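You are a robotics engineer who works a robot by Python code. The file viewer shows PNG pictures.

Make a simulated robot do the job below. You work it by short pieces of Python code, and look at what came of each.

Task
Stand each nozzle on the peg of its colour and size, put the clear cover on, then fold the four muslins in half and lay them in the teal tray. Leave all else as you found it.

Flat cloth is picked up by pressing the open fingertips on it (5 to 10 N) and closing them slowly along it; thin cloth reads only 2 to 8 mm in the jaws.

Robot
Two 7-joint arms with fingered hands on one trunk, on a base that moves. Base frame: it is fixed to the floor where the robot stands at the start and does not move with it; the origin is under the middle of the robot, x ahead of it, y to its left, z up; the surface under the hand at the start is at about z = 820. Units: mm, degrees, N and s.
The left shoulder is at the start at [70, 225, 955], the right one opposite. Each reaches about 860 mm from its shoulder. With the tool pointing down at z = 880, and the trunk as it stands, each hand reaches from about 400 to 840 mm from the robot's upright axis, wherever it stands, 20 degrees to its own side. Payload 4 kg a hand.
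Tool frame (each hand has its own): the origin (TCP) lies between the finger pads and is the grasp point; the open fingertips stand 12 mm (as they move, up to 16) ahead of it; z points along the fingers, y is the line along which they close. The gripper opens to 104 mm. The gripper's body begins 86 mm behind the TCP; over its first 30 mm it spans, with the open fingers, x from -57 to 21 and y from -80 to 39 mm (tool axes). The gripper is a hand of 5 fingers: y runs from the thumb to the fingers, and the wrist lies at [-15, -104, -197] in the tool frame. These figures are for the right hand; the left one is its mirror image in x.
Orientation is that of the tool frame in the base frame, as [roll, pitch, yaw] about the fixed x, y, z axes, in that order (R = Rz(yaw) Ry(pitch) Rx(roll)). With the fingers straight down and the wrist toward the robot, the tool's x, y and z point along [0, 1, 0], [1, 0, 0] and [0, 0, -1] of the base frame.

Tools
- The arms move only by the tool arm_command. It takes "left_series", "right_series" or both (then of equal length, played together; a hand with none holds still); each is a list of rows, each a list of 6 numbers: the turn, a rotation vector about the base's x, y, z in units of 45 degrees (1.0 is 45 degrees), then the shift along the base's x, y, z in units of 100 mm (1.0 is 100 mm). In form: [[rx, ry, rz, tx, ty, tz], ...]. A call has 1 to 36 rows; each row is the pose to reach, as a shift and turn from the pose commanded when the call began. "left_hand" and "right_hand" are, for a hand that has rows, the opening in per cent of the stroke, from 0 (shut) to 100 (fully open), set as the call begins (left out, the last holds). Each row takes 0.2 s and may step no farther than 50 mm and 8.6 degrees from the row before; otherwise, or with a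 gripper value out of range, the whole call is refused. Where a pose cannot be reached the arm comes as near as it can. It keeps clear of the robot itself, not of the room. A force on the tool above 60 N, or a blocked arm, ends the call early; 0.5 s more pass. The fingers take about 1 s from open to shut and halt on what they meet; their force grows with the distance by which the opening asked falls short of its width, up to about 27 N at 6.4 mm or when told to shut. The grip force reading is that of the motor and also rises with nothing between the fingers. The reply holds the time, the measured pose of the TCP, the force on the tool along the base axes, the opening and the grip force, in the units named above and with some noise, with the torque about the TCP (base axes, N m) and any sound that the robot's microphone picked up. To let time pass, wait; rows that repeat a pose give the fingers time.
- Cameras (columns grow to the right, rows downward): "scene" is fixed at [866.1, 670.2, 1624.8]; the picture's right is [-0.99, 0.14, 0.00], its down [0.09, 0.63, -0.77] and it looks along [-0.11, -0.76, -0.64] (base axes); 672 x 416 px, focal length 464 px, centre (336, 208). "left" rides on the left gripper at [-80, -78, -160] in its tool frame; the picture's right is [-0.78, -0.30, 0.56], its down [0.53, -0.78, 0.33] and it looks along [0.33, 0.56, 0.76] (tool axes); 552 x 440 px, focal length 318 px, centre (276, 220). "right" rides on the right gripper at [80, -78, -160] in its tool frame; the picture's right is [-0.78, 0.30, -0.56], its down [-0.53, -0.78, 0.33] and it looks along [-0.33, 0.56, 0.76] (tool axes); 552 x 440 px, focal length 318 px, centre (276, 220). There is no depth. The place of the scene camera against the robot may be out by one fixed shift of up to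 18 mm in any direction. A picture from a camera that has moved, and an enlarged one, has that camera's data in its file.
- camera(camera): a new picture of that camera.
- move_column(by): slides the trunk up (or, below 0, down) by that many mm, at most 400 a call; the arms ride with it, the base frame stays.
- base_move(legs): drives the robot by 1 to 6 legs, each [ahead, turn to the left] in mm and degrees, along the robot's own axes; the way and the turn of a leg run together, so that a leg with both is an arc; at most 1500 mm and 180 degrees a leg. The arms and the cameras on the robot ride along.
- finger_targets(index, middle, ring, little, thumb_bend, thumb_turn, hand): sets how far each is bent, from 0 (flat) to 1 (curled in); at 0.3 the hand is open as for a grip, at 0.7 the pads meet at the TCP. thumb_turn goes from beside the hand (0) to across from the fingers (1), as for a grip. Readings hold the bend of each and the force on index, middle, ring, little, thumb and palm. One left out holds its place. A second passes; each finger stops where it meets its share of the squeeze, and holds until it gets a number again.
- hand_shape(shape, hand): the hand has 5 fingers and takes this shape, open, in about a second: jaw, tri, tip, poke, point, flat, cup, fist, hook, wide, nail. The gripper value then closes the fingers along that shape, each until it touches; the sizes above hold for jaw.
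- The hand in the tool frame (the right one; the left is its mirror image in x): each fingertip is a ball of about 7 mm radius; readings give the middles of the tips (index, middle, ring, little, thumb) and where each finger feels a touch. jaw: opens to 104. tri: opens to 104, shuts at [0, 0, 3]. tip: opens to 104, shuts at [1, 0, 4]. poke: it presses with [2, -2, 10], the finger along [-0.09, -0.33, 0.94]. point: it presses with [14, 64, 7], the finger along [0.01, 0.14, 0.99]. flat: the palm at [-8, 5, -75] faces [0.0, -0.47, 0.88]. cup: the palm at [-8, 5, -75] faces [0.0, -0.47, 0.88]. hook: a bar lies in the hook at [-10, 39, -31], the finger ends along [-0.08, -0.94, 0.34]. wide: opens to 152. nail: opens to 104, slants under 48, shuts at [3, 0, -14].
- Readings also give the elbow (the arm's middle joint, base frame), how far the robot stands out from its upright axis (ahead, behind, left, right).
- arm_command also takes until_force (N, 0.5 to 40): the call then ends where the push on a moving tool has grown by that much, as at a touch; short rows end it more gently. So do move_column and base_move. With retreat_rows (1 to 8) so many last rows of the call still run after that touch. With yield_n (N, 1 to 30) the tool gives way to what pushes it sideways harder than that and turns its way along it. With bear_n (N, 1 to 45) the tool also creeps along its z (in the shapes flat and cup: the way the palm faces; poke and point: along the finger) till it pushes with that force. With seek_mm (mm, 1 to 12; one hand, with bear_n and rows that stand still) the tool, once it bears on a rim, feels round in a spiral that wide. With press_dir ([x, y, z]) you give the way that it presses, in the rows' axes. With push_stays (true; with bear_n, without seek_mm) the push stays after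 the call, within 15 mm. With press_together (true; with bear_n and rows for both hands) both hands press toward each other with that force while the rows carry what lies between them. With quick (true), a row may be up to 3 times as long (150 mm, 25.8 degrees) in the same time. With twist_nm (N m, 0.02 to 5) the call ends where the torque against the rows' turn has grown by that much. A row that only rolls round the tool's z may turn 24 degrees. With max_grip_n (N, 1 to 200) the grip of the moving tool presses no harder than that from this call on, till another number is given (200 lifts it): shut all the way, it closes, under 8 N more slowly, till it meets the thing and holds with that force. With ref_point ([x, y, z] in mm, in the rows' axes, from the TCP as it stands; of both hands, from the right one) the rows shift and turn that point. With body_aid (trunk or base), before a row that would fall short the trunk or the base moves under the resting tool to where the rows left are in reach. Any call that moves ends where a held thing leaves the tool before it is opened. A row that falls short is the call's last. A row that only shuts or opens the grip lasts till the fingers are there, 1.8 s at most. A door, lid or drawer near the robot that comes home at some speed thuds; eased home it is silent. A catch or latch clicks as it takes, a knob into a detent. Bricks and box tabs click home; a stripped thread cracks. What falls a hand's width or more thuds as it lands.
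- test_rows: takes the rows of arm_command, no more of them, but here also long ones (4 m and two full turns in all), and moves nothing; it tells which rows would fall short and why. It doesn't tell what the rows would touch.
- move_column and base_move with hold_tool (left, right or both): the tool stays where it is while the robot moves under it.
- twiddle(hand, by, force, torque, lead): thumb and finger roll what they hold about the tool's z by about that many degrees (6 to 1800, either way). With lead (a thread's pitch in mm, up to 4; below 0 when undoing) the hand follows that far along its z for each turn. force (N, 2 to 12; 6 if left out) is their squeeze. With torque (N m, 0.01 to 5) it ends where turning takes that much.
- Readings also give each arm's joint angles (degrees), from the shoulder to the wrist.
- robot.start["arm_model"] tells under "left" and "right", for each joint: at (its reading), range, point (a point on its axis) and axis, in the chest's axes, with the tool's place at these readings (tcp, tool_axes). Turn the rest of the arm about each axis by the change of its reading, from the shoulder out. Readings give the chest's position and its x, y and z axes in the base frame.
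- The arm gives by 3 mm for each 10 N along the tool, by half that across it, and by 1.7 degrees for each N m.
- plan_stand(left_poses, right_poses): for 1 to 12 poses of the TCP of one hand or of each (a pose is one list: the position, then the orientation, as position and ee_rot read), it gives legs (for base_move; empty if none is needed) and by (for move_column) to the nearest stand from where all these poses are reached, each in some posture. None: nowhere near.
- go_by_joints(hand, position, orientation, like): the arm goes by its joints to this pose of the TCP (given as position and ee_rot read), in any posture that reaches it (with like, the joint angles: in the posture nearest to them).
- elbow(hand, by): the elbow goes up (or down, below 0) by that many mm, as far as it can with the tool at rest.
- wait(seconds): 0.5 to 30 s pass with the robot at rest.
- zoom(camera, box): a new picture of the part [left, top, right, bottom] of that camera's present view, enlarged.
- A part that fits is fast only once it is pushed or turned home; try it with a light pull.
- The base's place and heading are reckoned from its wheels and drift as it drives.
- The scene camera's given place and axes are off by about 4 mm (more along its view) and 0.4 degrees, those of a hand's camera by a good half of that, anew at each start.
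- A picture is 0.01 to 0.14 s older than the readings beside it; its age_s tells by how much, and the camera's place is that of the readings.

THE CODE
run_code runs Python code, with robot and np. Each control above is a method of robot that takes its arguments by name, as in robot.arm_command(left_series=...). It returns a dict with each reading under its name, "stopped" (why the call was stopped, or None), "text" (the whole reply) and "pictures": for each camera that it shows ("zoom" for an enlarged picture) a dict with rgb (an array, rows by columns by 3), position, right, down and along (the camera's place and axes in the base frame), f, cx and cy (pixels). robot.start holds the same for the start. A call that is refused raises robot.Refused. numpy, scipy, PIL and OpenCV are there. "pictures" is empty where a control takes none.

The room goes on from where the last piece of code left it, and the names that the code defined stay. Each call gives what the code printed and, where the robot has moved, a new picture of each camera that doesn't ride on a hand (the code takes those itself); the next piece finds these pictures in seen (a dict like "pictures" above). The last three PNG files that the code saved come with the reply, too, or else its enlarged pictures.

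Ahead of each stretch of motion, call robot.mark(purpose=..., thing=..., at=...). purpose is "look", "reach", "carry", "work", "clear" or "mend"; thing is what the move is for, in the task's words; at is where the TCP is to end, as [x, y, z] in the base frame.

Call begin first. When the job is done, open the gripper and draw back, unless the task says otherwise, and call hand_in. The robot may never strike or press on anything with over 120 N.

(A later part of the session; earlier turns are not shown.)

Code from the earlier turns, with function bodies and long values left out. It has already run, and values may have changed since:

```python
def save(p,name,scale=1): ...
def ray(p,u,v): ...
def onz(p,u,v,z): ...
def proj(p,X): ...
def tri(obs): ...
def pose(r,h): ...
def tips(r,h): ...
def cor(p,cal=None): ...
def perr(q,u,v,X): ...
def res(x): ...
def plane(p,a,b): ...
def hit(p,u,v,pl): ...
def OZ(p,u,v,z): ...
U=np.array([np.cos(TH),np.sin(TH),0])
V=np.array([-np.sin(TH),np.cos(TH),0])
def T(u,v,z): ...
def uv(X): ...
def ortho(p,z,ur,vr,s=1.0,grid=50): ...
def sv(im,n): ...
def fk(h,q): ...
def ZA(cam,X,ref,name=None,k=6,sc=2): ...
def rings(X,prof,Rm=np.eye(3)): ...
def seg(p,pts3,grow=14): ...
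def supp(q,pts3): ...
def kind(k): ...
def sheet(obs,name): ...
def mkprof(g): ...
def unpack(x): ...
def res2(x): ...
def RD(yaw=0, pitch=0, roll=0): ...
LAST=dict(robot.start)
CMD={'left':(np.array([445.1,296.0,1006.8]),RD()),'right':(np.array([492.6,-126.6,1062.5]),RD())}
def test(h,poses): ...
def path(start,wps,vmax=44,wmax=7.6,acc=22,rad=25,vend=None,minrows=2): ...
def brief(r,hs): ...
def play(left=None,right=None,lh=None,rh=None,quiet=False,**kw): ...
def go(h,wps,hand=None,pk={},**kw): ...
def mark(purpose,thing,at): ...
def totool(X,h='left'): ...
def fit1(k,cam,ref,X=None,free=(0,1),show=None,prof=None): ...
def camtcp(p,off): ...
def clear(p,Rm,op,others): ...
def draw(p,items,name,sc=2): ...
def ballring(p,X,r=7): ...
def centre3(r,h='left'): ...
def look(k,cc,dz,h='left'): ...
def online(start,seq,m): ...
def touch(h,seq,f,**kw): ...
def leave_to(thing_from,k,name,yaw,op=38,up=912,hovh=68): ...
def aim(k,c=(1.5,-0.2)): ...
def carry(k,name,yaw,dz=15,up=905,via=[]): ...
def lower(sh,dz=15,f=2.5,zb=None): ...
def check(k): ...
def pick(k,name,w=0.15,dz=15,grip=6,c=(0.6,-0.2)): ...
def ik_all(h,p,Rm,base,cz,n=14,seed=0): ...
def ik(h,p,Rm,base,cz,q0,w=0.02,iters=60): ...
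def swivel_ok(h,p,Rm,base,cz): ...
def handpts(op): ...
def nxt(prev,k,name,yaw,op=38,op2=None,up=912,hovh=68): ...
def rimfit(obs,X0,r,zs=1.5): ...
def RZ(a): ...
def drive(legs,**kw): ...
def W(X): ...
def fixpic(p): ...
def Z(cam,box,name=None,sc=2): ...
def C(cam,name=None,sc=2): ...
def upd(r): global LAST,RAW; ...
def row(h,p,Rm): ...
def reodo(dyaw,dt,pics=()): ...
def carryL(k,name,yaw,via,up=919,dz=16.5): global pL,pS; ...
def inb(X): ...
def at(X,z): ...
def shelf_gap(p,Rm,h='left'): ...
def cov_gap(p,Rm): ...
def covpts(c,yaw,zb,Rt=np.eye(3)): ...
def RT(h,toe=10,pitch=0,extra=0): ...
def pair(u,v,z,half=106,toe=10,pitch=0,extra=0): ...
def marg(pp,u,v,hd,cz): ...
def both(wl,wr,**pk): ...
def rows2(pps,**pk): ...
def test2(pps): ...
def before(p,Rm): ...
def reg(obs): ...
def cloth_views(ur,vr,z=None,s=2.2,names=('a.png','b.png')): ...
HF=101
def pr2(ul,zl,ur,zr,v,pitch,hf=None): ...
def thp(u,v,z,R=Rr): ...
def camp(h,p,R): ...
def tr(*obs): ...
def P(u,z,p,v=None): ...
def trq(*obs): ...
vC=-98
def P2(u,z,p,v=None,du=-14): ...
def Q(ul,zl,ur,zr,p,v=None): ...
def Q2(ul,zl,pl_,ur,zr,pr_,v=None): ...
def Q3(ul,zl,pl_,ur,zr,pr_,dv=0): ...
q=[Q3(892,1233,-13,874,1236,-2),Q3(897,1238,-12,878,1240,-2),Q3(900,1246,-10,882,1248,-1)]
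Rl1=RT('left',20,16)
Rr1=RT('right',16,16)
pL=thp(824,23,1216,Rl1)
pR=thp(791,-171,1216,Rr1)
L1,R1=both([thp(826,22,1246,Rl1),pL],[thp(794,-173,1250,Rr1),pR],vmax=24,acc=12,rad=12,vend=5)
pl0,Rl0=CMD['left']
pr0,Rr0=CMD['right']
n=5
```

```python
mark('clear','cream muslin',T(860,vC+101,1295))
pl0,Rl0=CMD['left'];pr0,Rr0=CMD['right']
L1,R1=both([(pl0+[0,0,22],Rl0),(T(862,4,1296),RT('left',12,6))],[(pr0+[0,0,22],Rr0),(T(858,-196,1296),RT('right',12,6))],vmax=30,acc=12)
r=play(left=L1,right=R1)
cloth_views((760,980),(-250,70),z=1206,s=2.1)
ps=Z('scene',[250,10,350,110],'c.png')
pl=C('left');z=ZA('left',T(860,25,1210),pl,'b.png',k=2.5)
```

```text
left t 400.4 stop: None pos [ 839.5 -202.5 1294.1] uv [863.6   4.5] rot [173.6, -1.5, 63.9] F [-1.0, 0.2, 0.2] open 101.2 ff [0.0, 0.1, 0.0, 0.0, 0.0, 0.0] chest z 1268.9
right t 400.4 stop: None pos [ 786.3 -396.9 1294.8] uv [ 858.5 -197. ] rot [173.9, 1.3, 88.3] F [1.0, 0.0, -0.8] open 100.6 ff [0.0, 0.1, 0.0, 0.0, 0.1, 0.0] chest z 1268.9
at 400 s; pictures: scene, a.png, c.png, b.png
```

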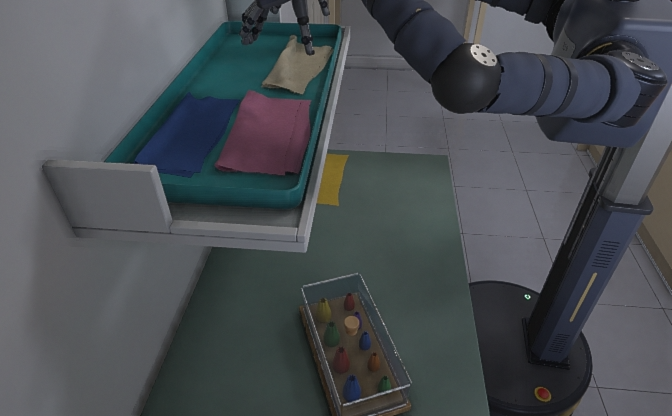

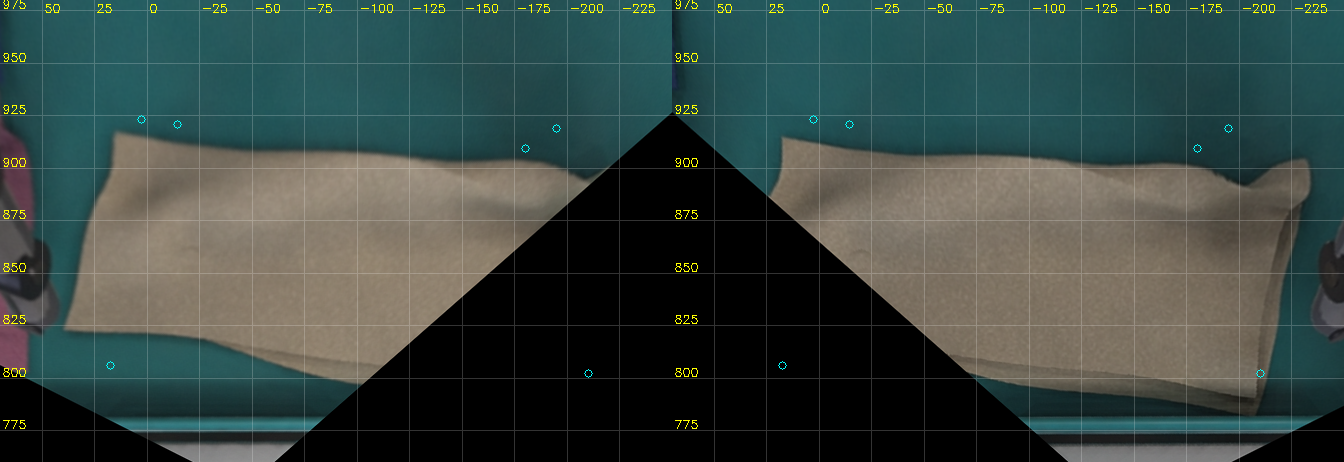

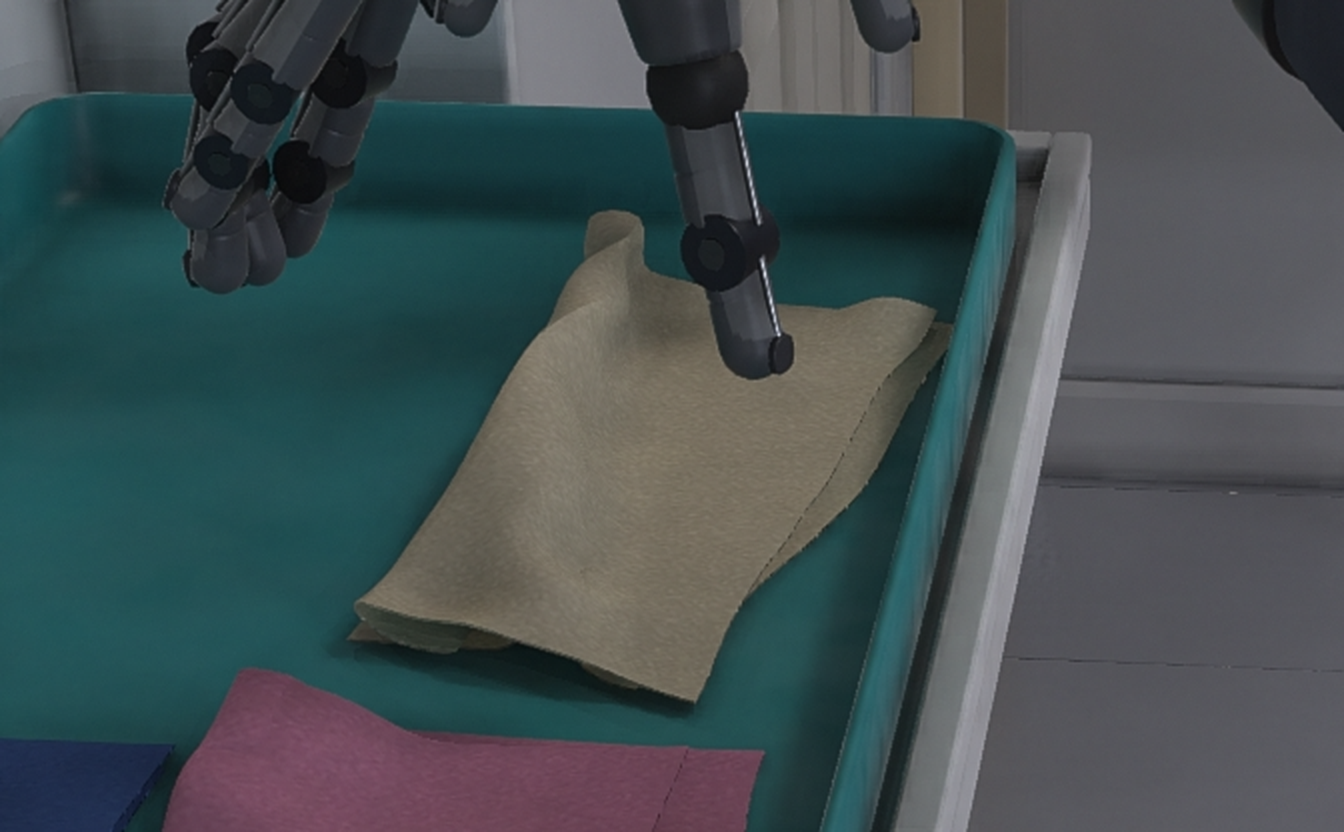

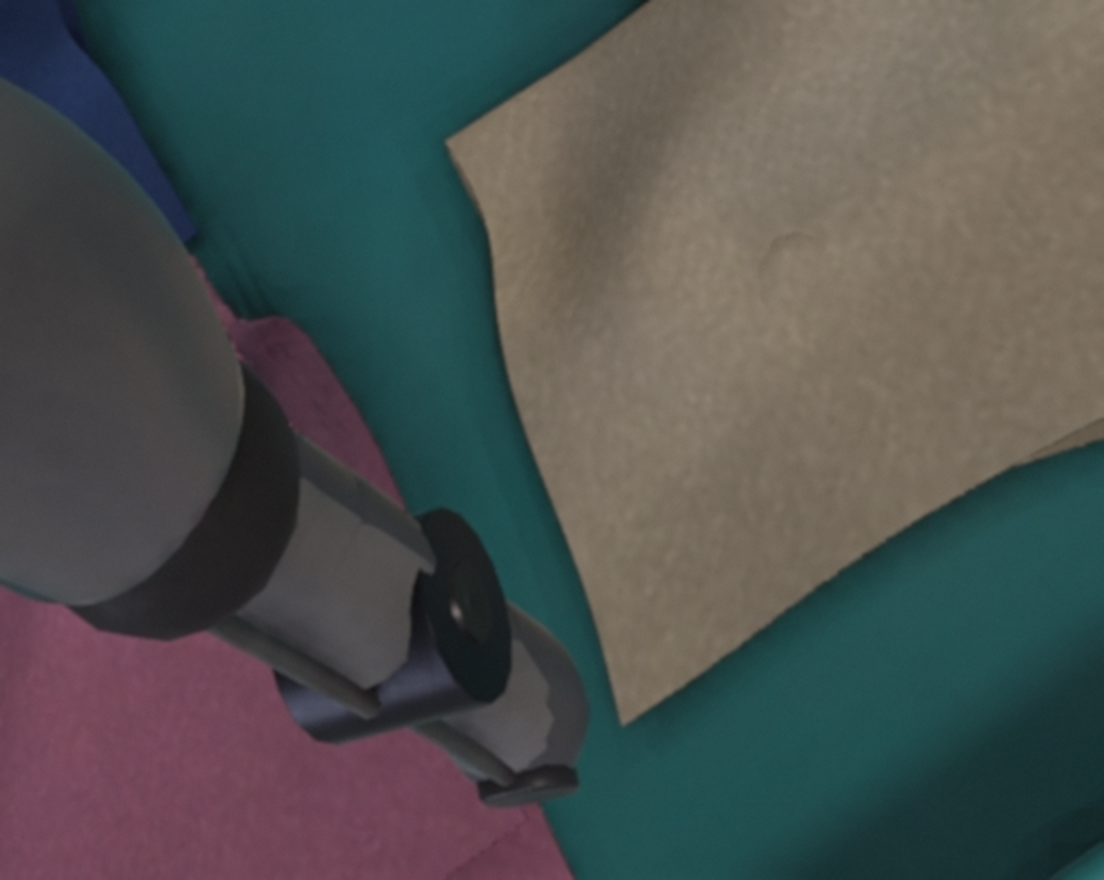

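```python
z1=Z('scene',[255,62,315,102],'a.png')
for nm,px in [('x',(0,0))]: pass
z2=Z('scene',[270,25,335,68],'b.png')
```

```text
at 400 s; pictures: a.png, b.png
```

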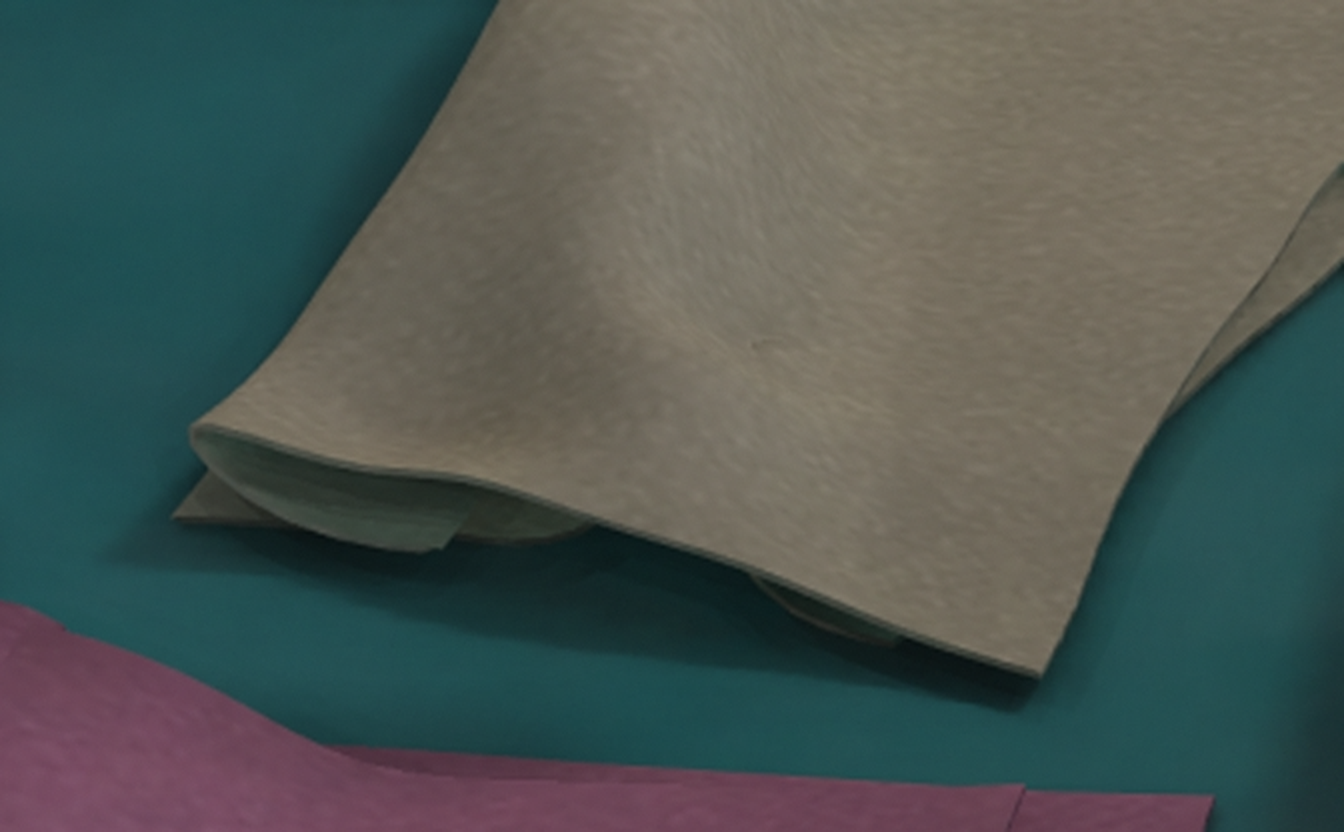

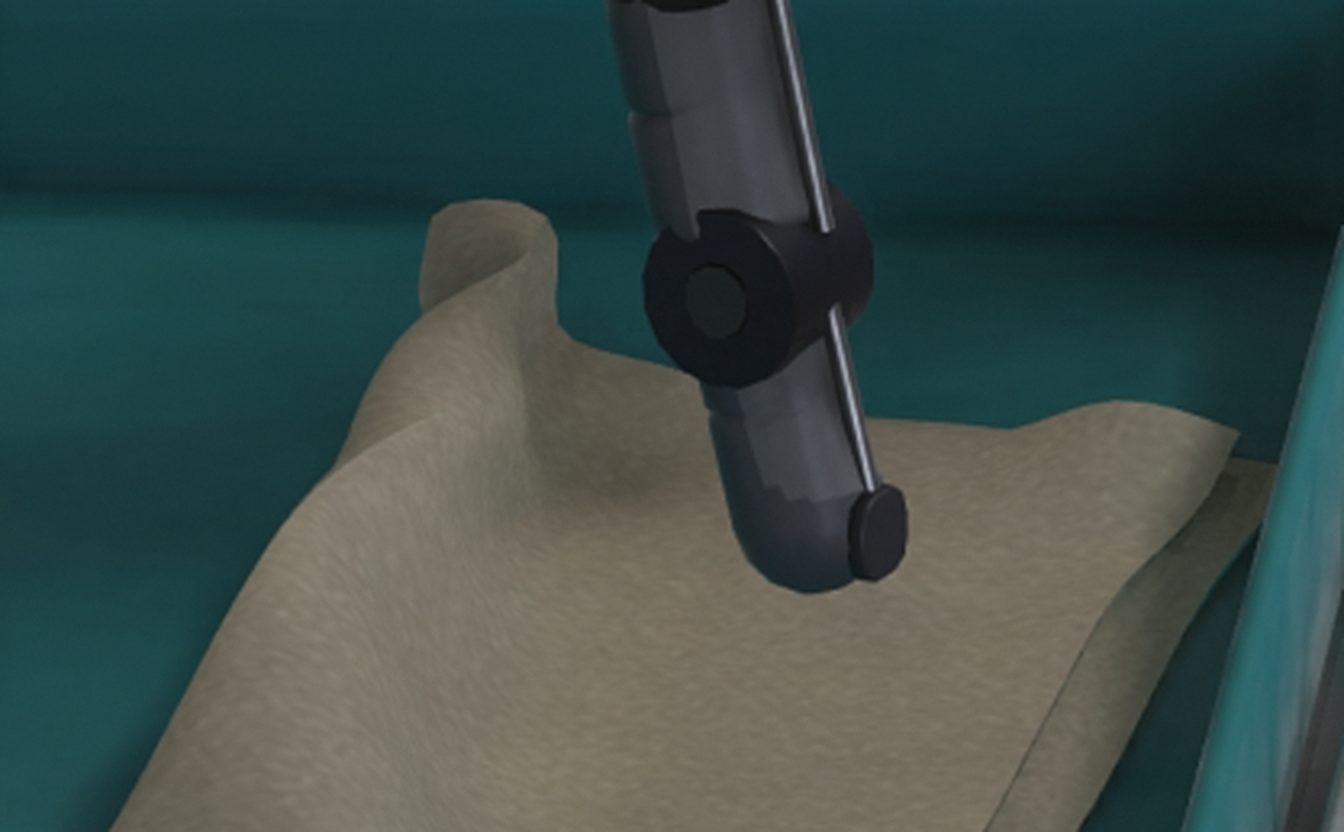

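```python
pl=C('left','a.png');pr=C('right','b.png')
for nm,px in [('upper apex',(192,432)),('lower apex',(173,518)),('valley',(440,548)),('top corner',(1042,678)),('lower corner',(897,645)),('top mid edge',(470,477))]:
    print(nm,[uv(hit(z1,px[0]/2,px[1]/2,(V,v))).round() for v in (14,20,26,38)],uv(OZ(z1,px[0]/2,px[1]/2,1203.5)).round())
print('upper apex',tr((z,447,141),(z1,195,428)),'top corner',tr((z,622,726),(z1,1042,678)),'bump',tr((z,790,240),(z1,765,343)))
print([uv(hit(z2,490/2,200/2,(V,v))).round() for v in (-215,-225,-235)])
```

```text
upper apex [array([ 906.,   14., 1218.]), array([ 904.,   20., 1220.]), array([ 902.,   26., 1223.]), array([ 899.,   38., 1229.])] [ 914.  -16. 1204.]
lower apex [array([ 909.,   14., 1209.]), array([ 907.,   20., 1212.]), array([ 905.,   26., 1214.]), array([ 902.,   38., 1220.])] [ 912.    3. 1204.]
valley [array([ 883.,   14., 1207.]), array([ 881.,   20., 1210.]), array([ 880.,   26., 1212.]), array([ 877.,   38., 1218.])] [ 884.    7. 1204.]
top corner [array([ 825.,   14., 1196.]), array([ 824.,   20., 1199.]), array([ 823.,   26., 1202.]), array([ 820.,   38., 1207.])] [ 822.   30. 1204.]
lower corner [array([ 839.,   14., 1198.]), array([ 837.,   20., 1201.]), array([ 836.,   26., 1204.]), array([ 834.,   38., 1210.])] [ 837.   24. 1204.]
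top mid edge [array([ 879.,   14., 1214.]), array([ 878.,   20., 1217.]), array([ 876.,   26., 1220.]), array([ 873.,   38., 1225.])] [ 884.   -8. 1204.]
upper apex (array([ 907.4,   10.8, 1217.3]), [1.4, 1.4]) top corner (array([ 821.4,   38.4, 1208. ]), [1.1, 1.1]) bump (array([ 858.1,  -24.1, 1211.8]), [0.9, 0.9])
[array([ 881., -215., 1232.]), array([ 882., -225., 1228.]), array([ 884., -235., 1225.])]
at 400 s; pictures: a.png, b.png
```

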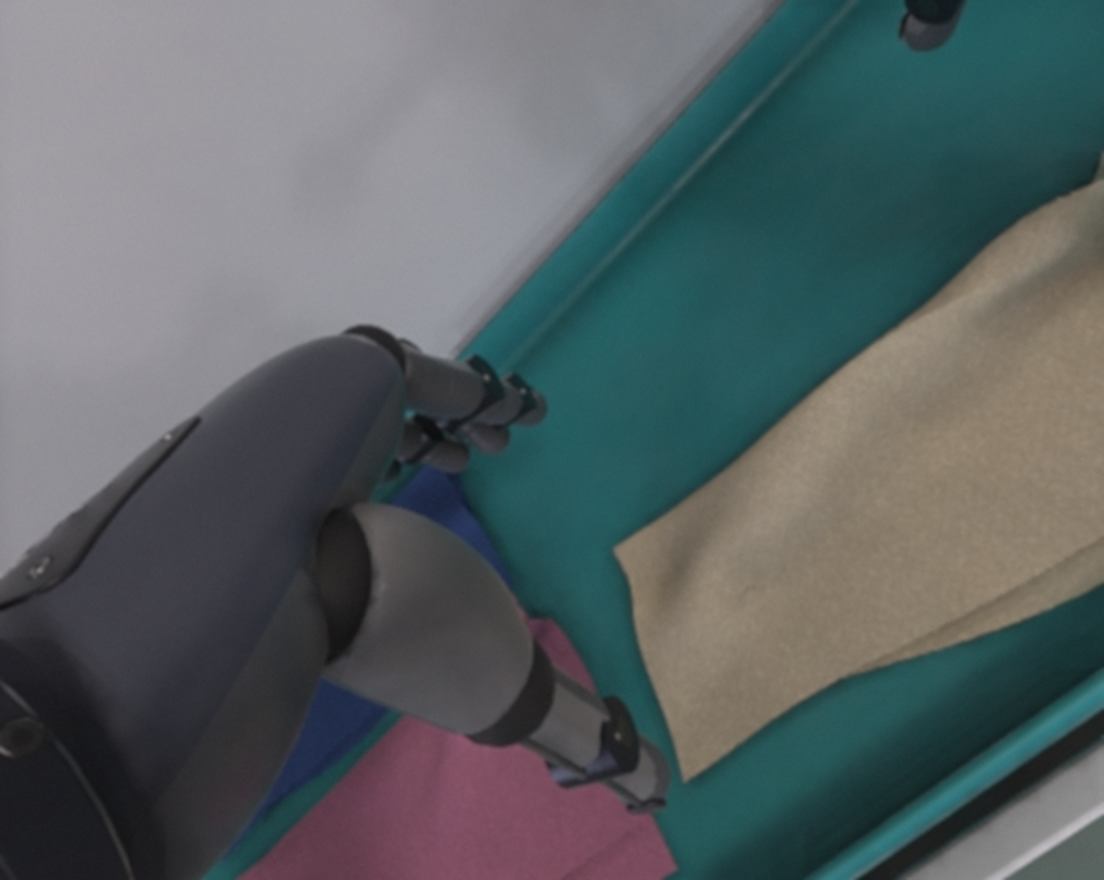

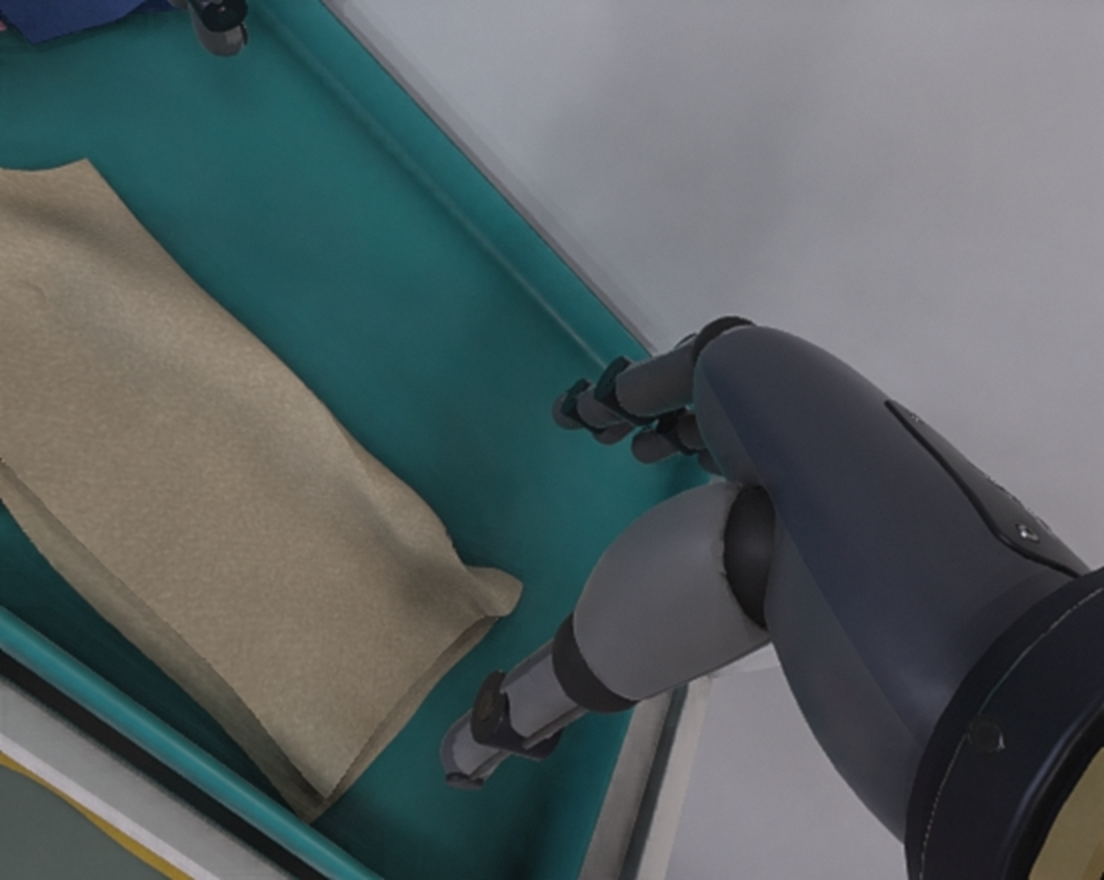

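```python
pl=C('left','a.png');pr=C('right','b.png');ps=Z('scene',[150,0,370,140],'c.png')
```

```text
at 400 s; pictures: a.png, b.png, c.png
```

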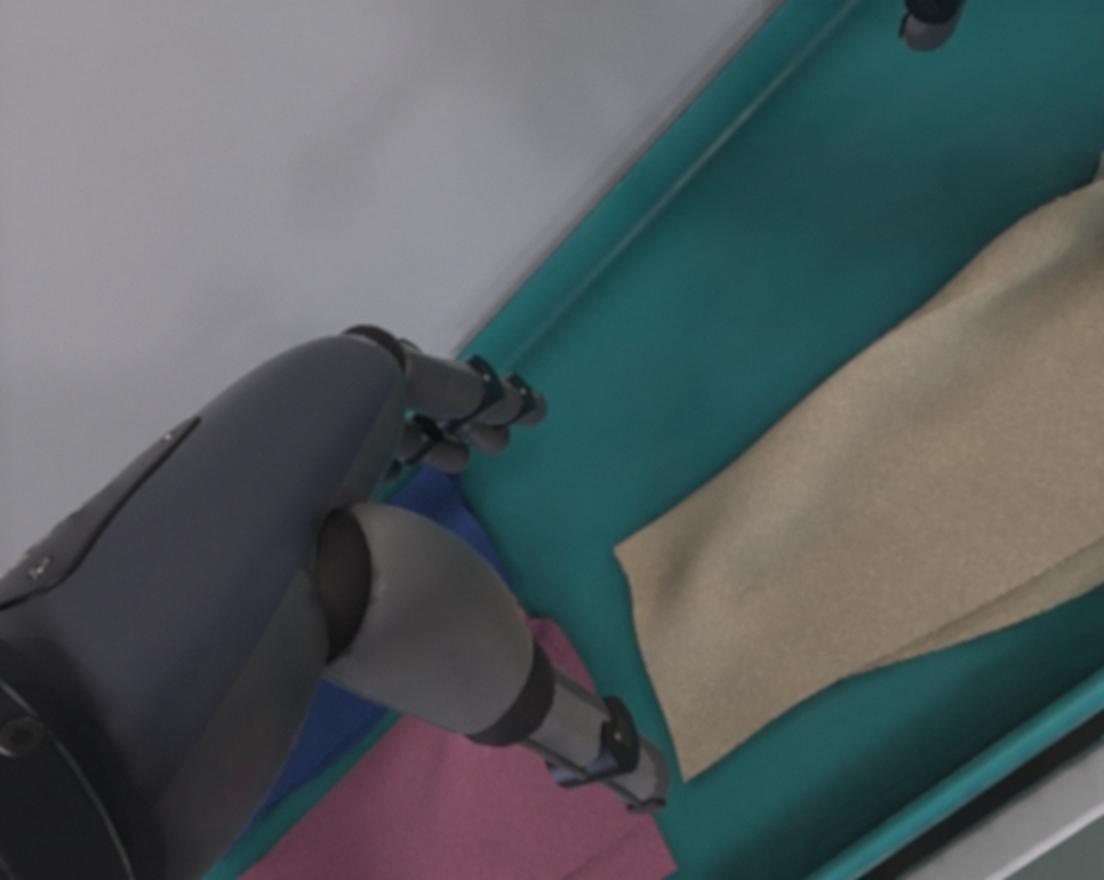

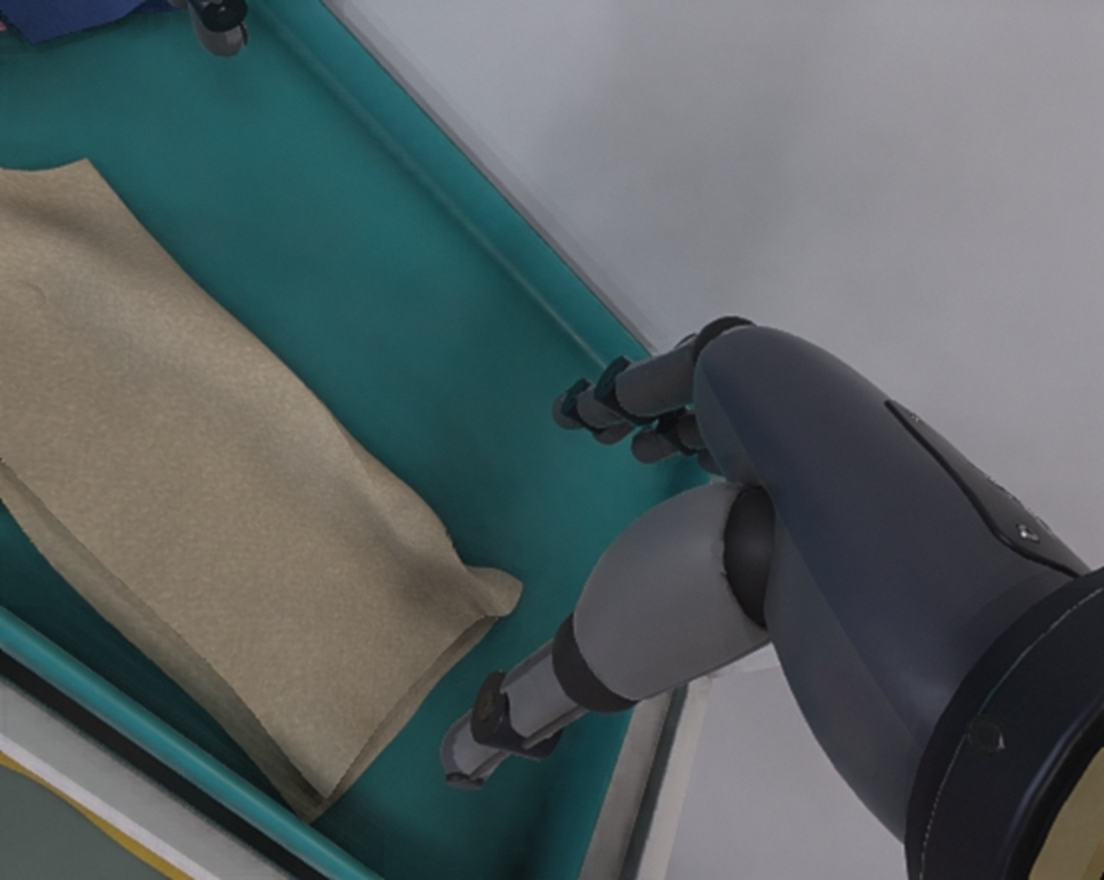

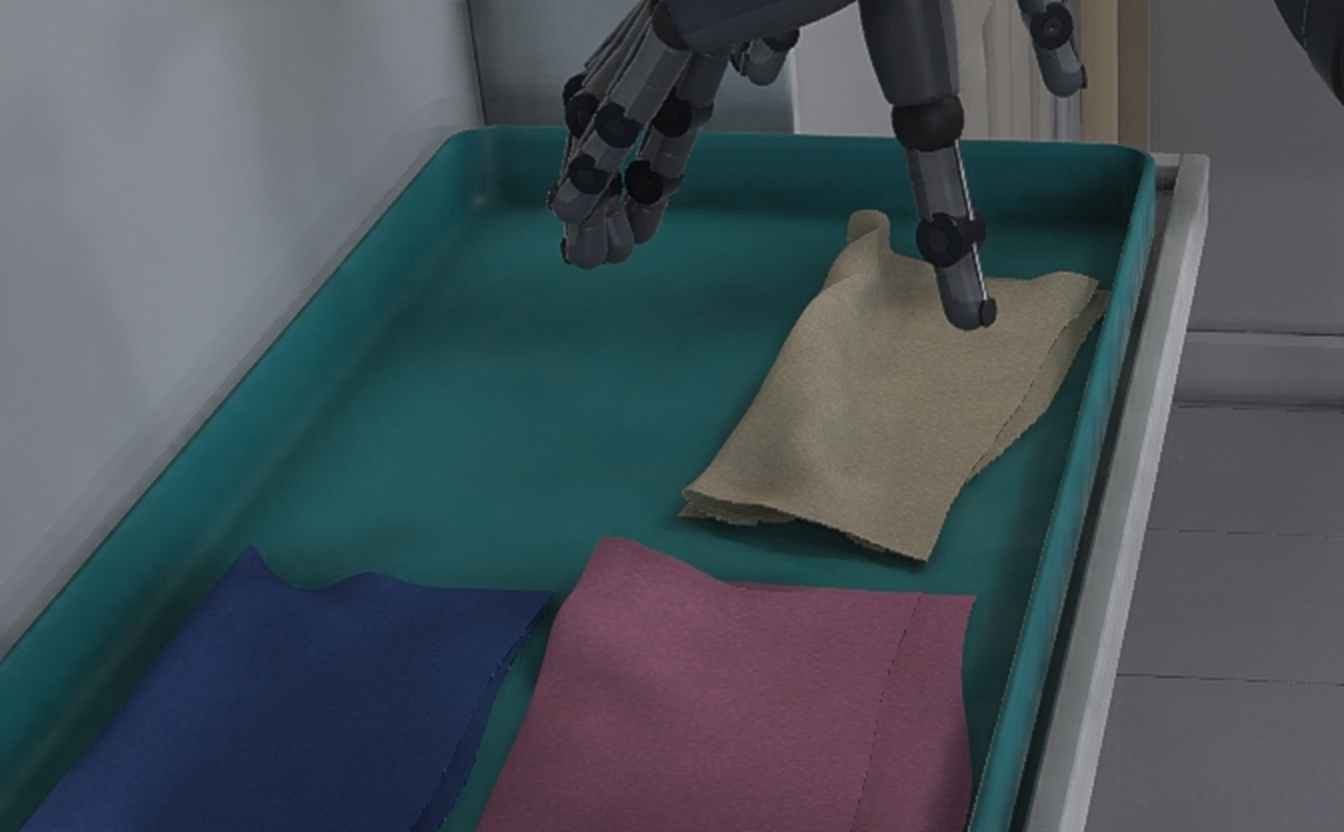

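```python
ps=C('scene');pl=C('left');pr=C('right')
X=T(880,5,1212)
zs=ZA('scene',X,ps,'a.png',k=12,sc=2)
zr=ZA('right',T(880,-10,1212),pr,'b.png',k=4,sc=2)
zl=ZA('left',X,pl,'c.png',k=3,sc=2)
print(uv(cor(ps)['position']),uv(pl['position']),uv(pr['position']))
print(uv(tips(LAST,'left')).round(0));print(uv(tips(LAST,'right')).round(0))
```

```text
[ 674.7  865.  1616.1] [ 755.   -58.8 1442. ] [ 750.4 -135.3 1443.7]
[[ 921.  -14. 1297.]
 [ 923.    3. 1297.]
 [ 927.   19. 1302.]
 [ 925.   35. 1320.]
 [ 806.   17. 1285.]]
[[ 909. -180. 1297.]
 [ 919. -195. 1298.]
 [ 922. -212. 1301.]
 [ 921. -227. 1321.]
 [ 802. -210. 1287.]]
at 400 s; pictures: a.png, b.png, c.png
```

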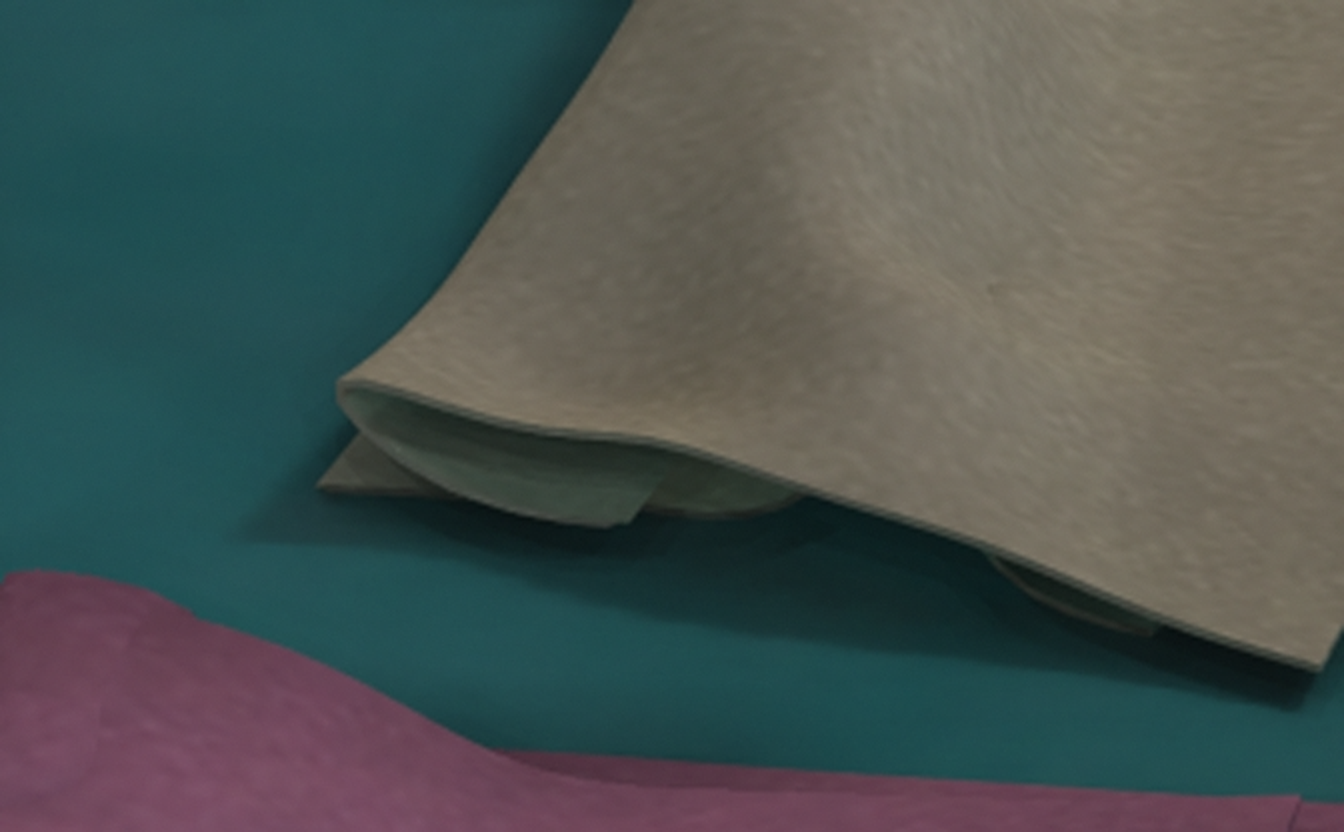

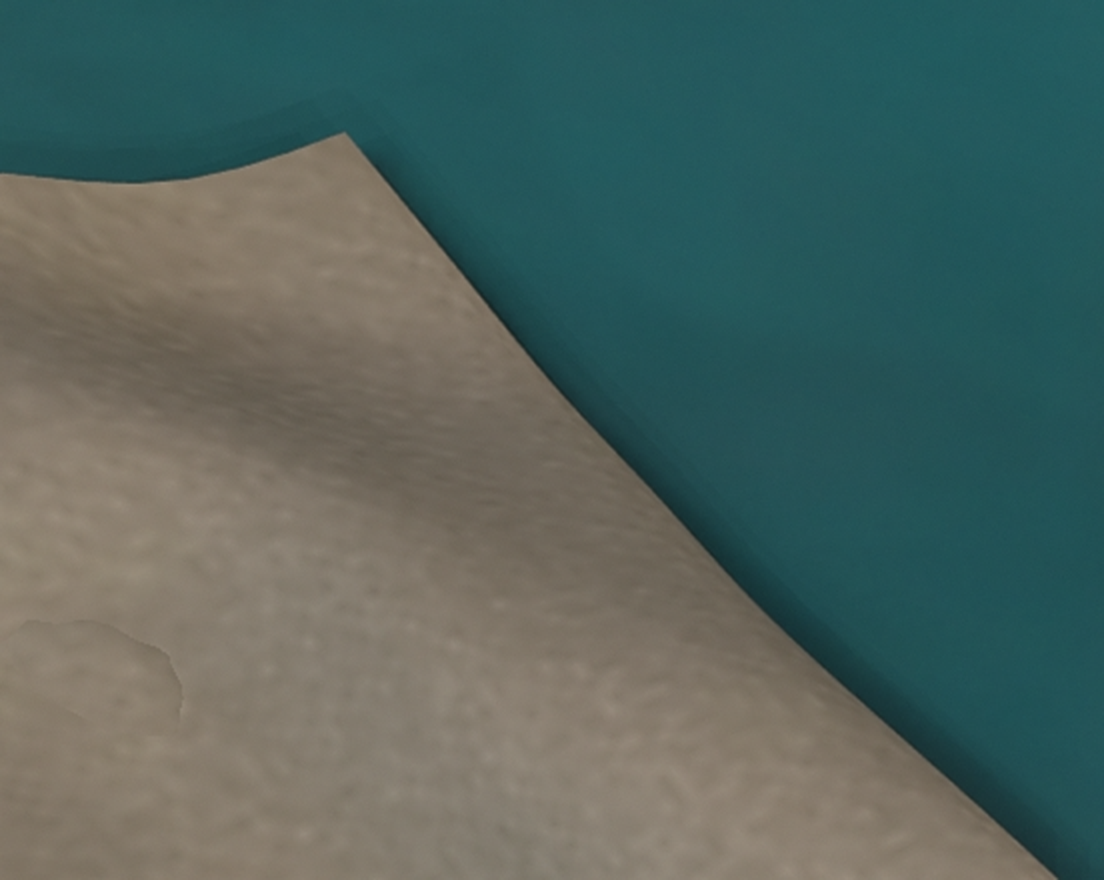

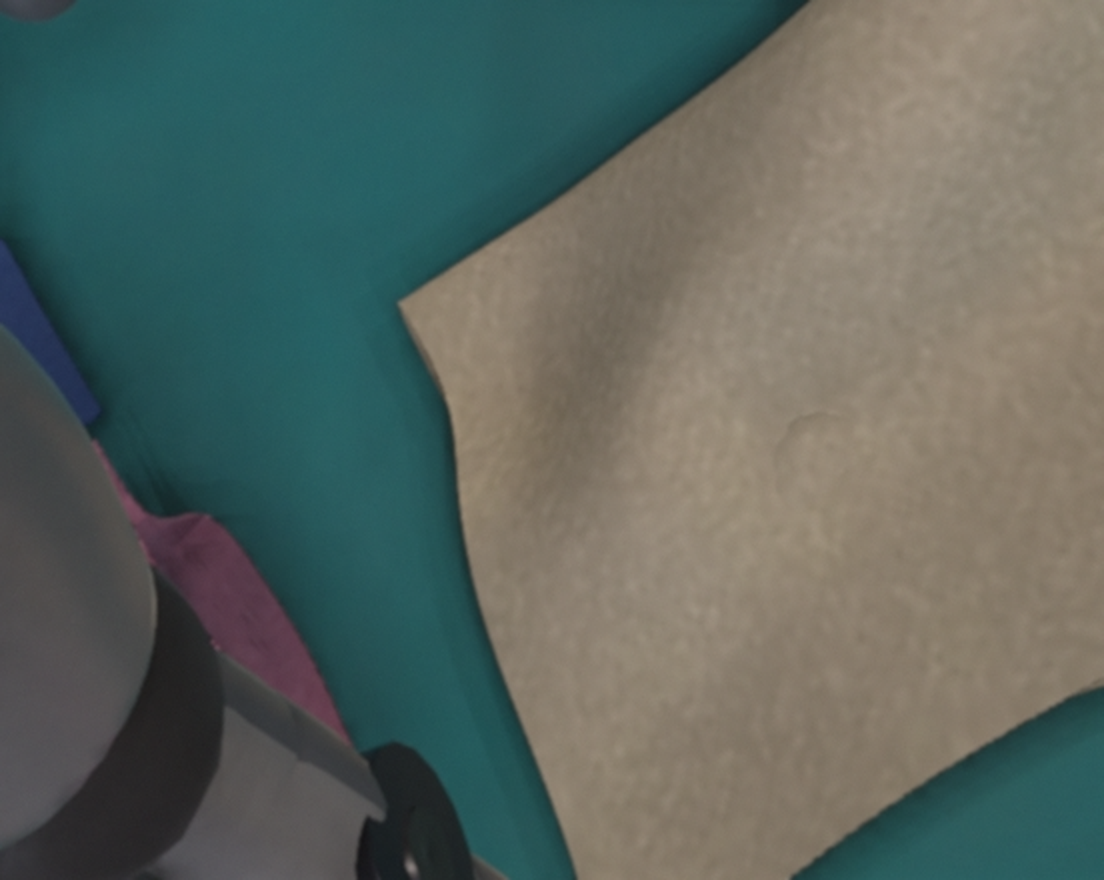

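```python
ur=(760,960);vr=(-260,70)
ims=[ortho(p,1210,ur,vr,3.0,25) for p in (pl,pr)]
sv(np.vstack(ims),'a.png')
zr=ZA('right',T(860,-190,1215),pr,'b.png',k=2.5,sc=2)
zs=ZA('scene',T(850,-120,1215),ps,'c.png',k=7,sc=2)
```

```text
at 400 s; pictures: a.png, b.png, c.png
```

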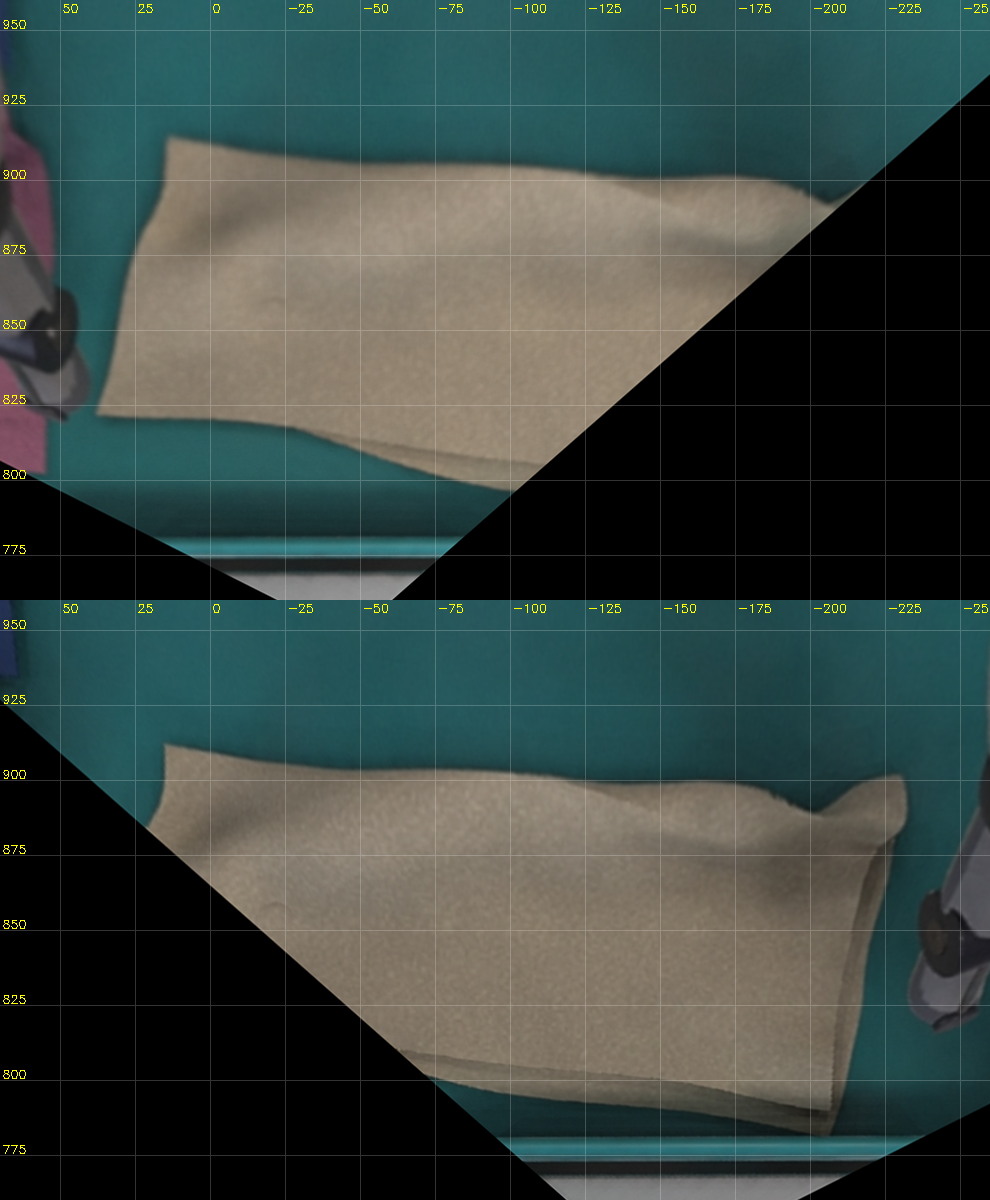

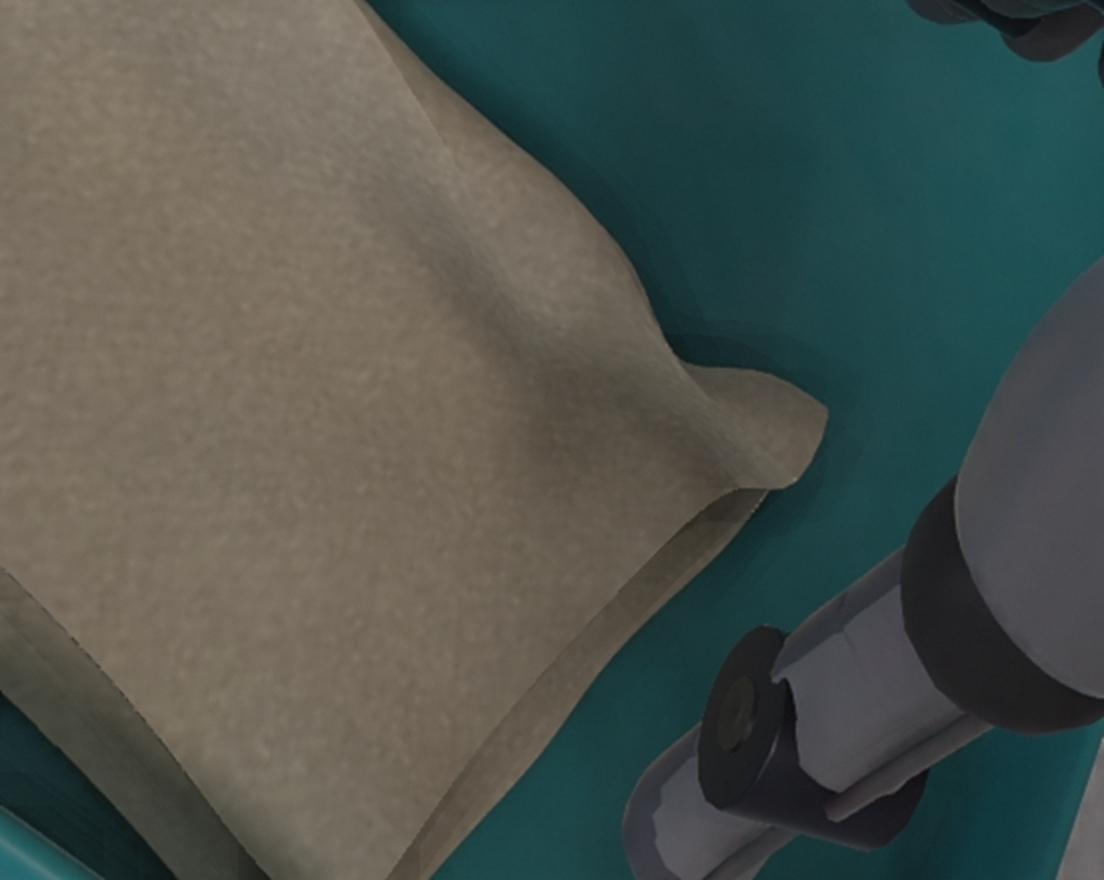

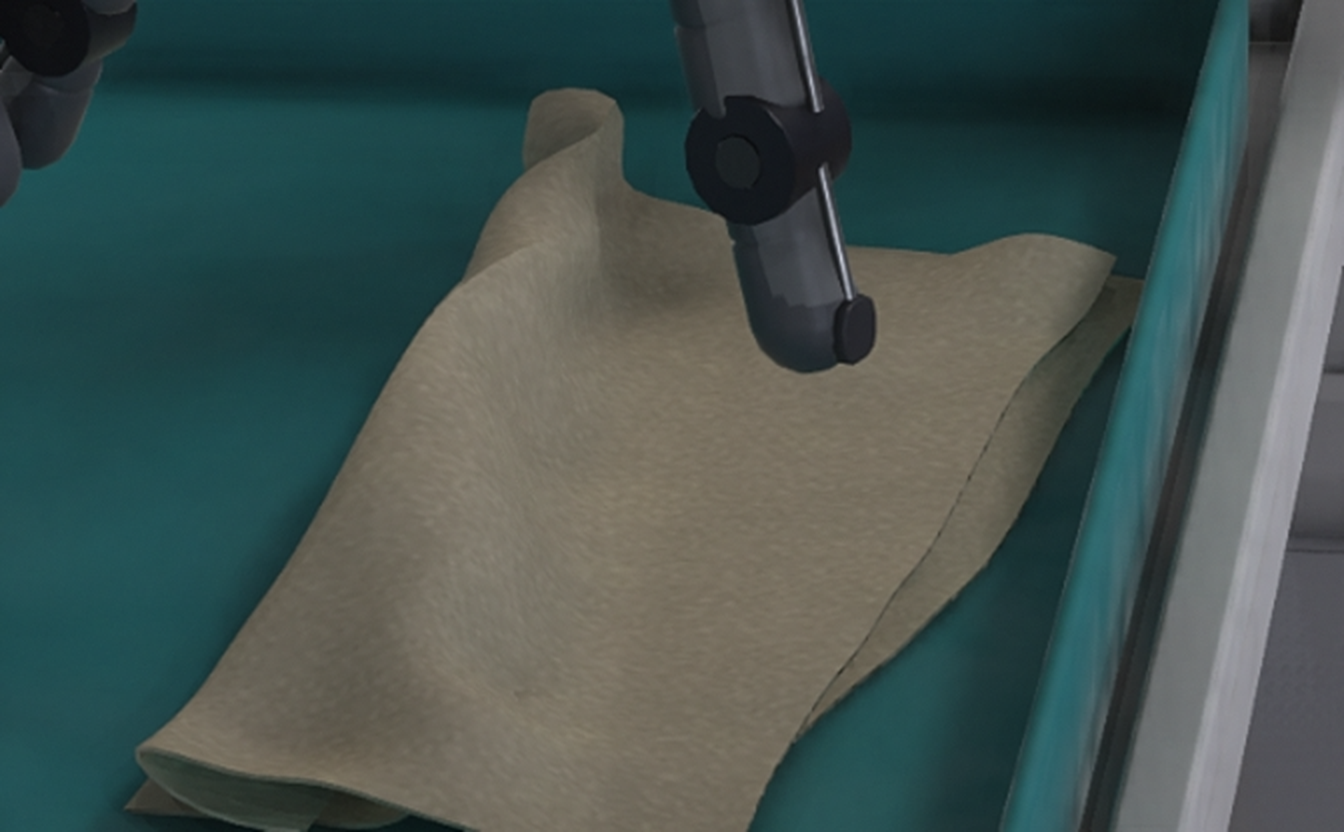

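```python
ps=C('scene','a.png',2)
zs=ZA('scene',T(880,-230,900),ps,'b.png',k=3,sc=2)
vY=-227
def PY(ul,z,p,v=vY,du=-9,hf=101): return pr2(ul,z,ul+du,z,v,p,hf)
print(HF)
wp=[pair(700,-110,1296,100,11,9),pair(660,-125,1280,101,10,10),pair(655,-200,1070,101,10,10),PY(803,945,8,du=-6),PY(888,890,0),PY(897,835,0)]
for p in wp: print(marg(p,176,-121,-5,1269),[round(shelf_gap(*p[h],h)) for h in p])
test2(wp)
```

```text
101
26(j6)/31(j6) [84, 84]
20(j4)/27(j4) [85, 85]
14(j4)/12(j4) [80, 80]
46(j6)/50(j4) [50, 55]
35(j2)/46(j2) [48, 48]
29(j2)/40(j2) [103, 103]
every row is in reach
at 400 s; pictures: scene, a.png, b.png
```

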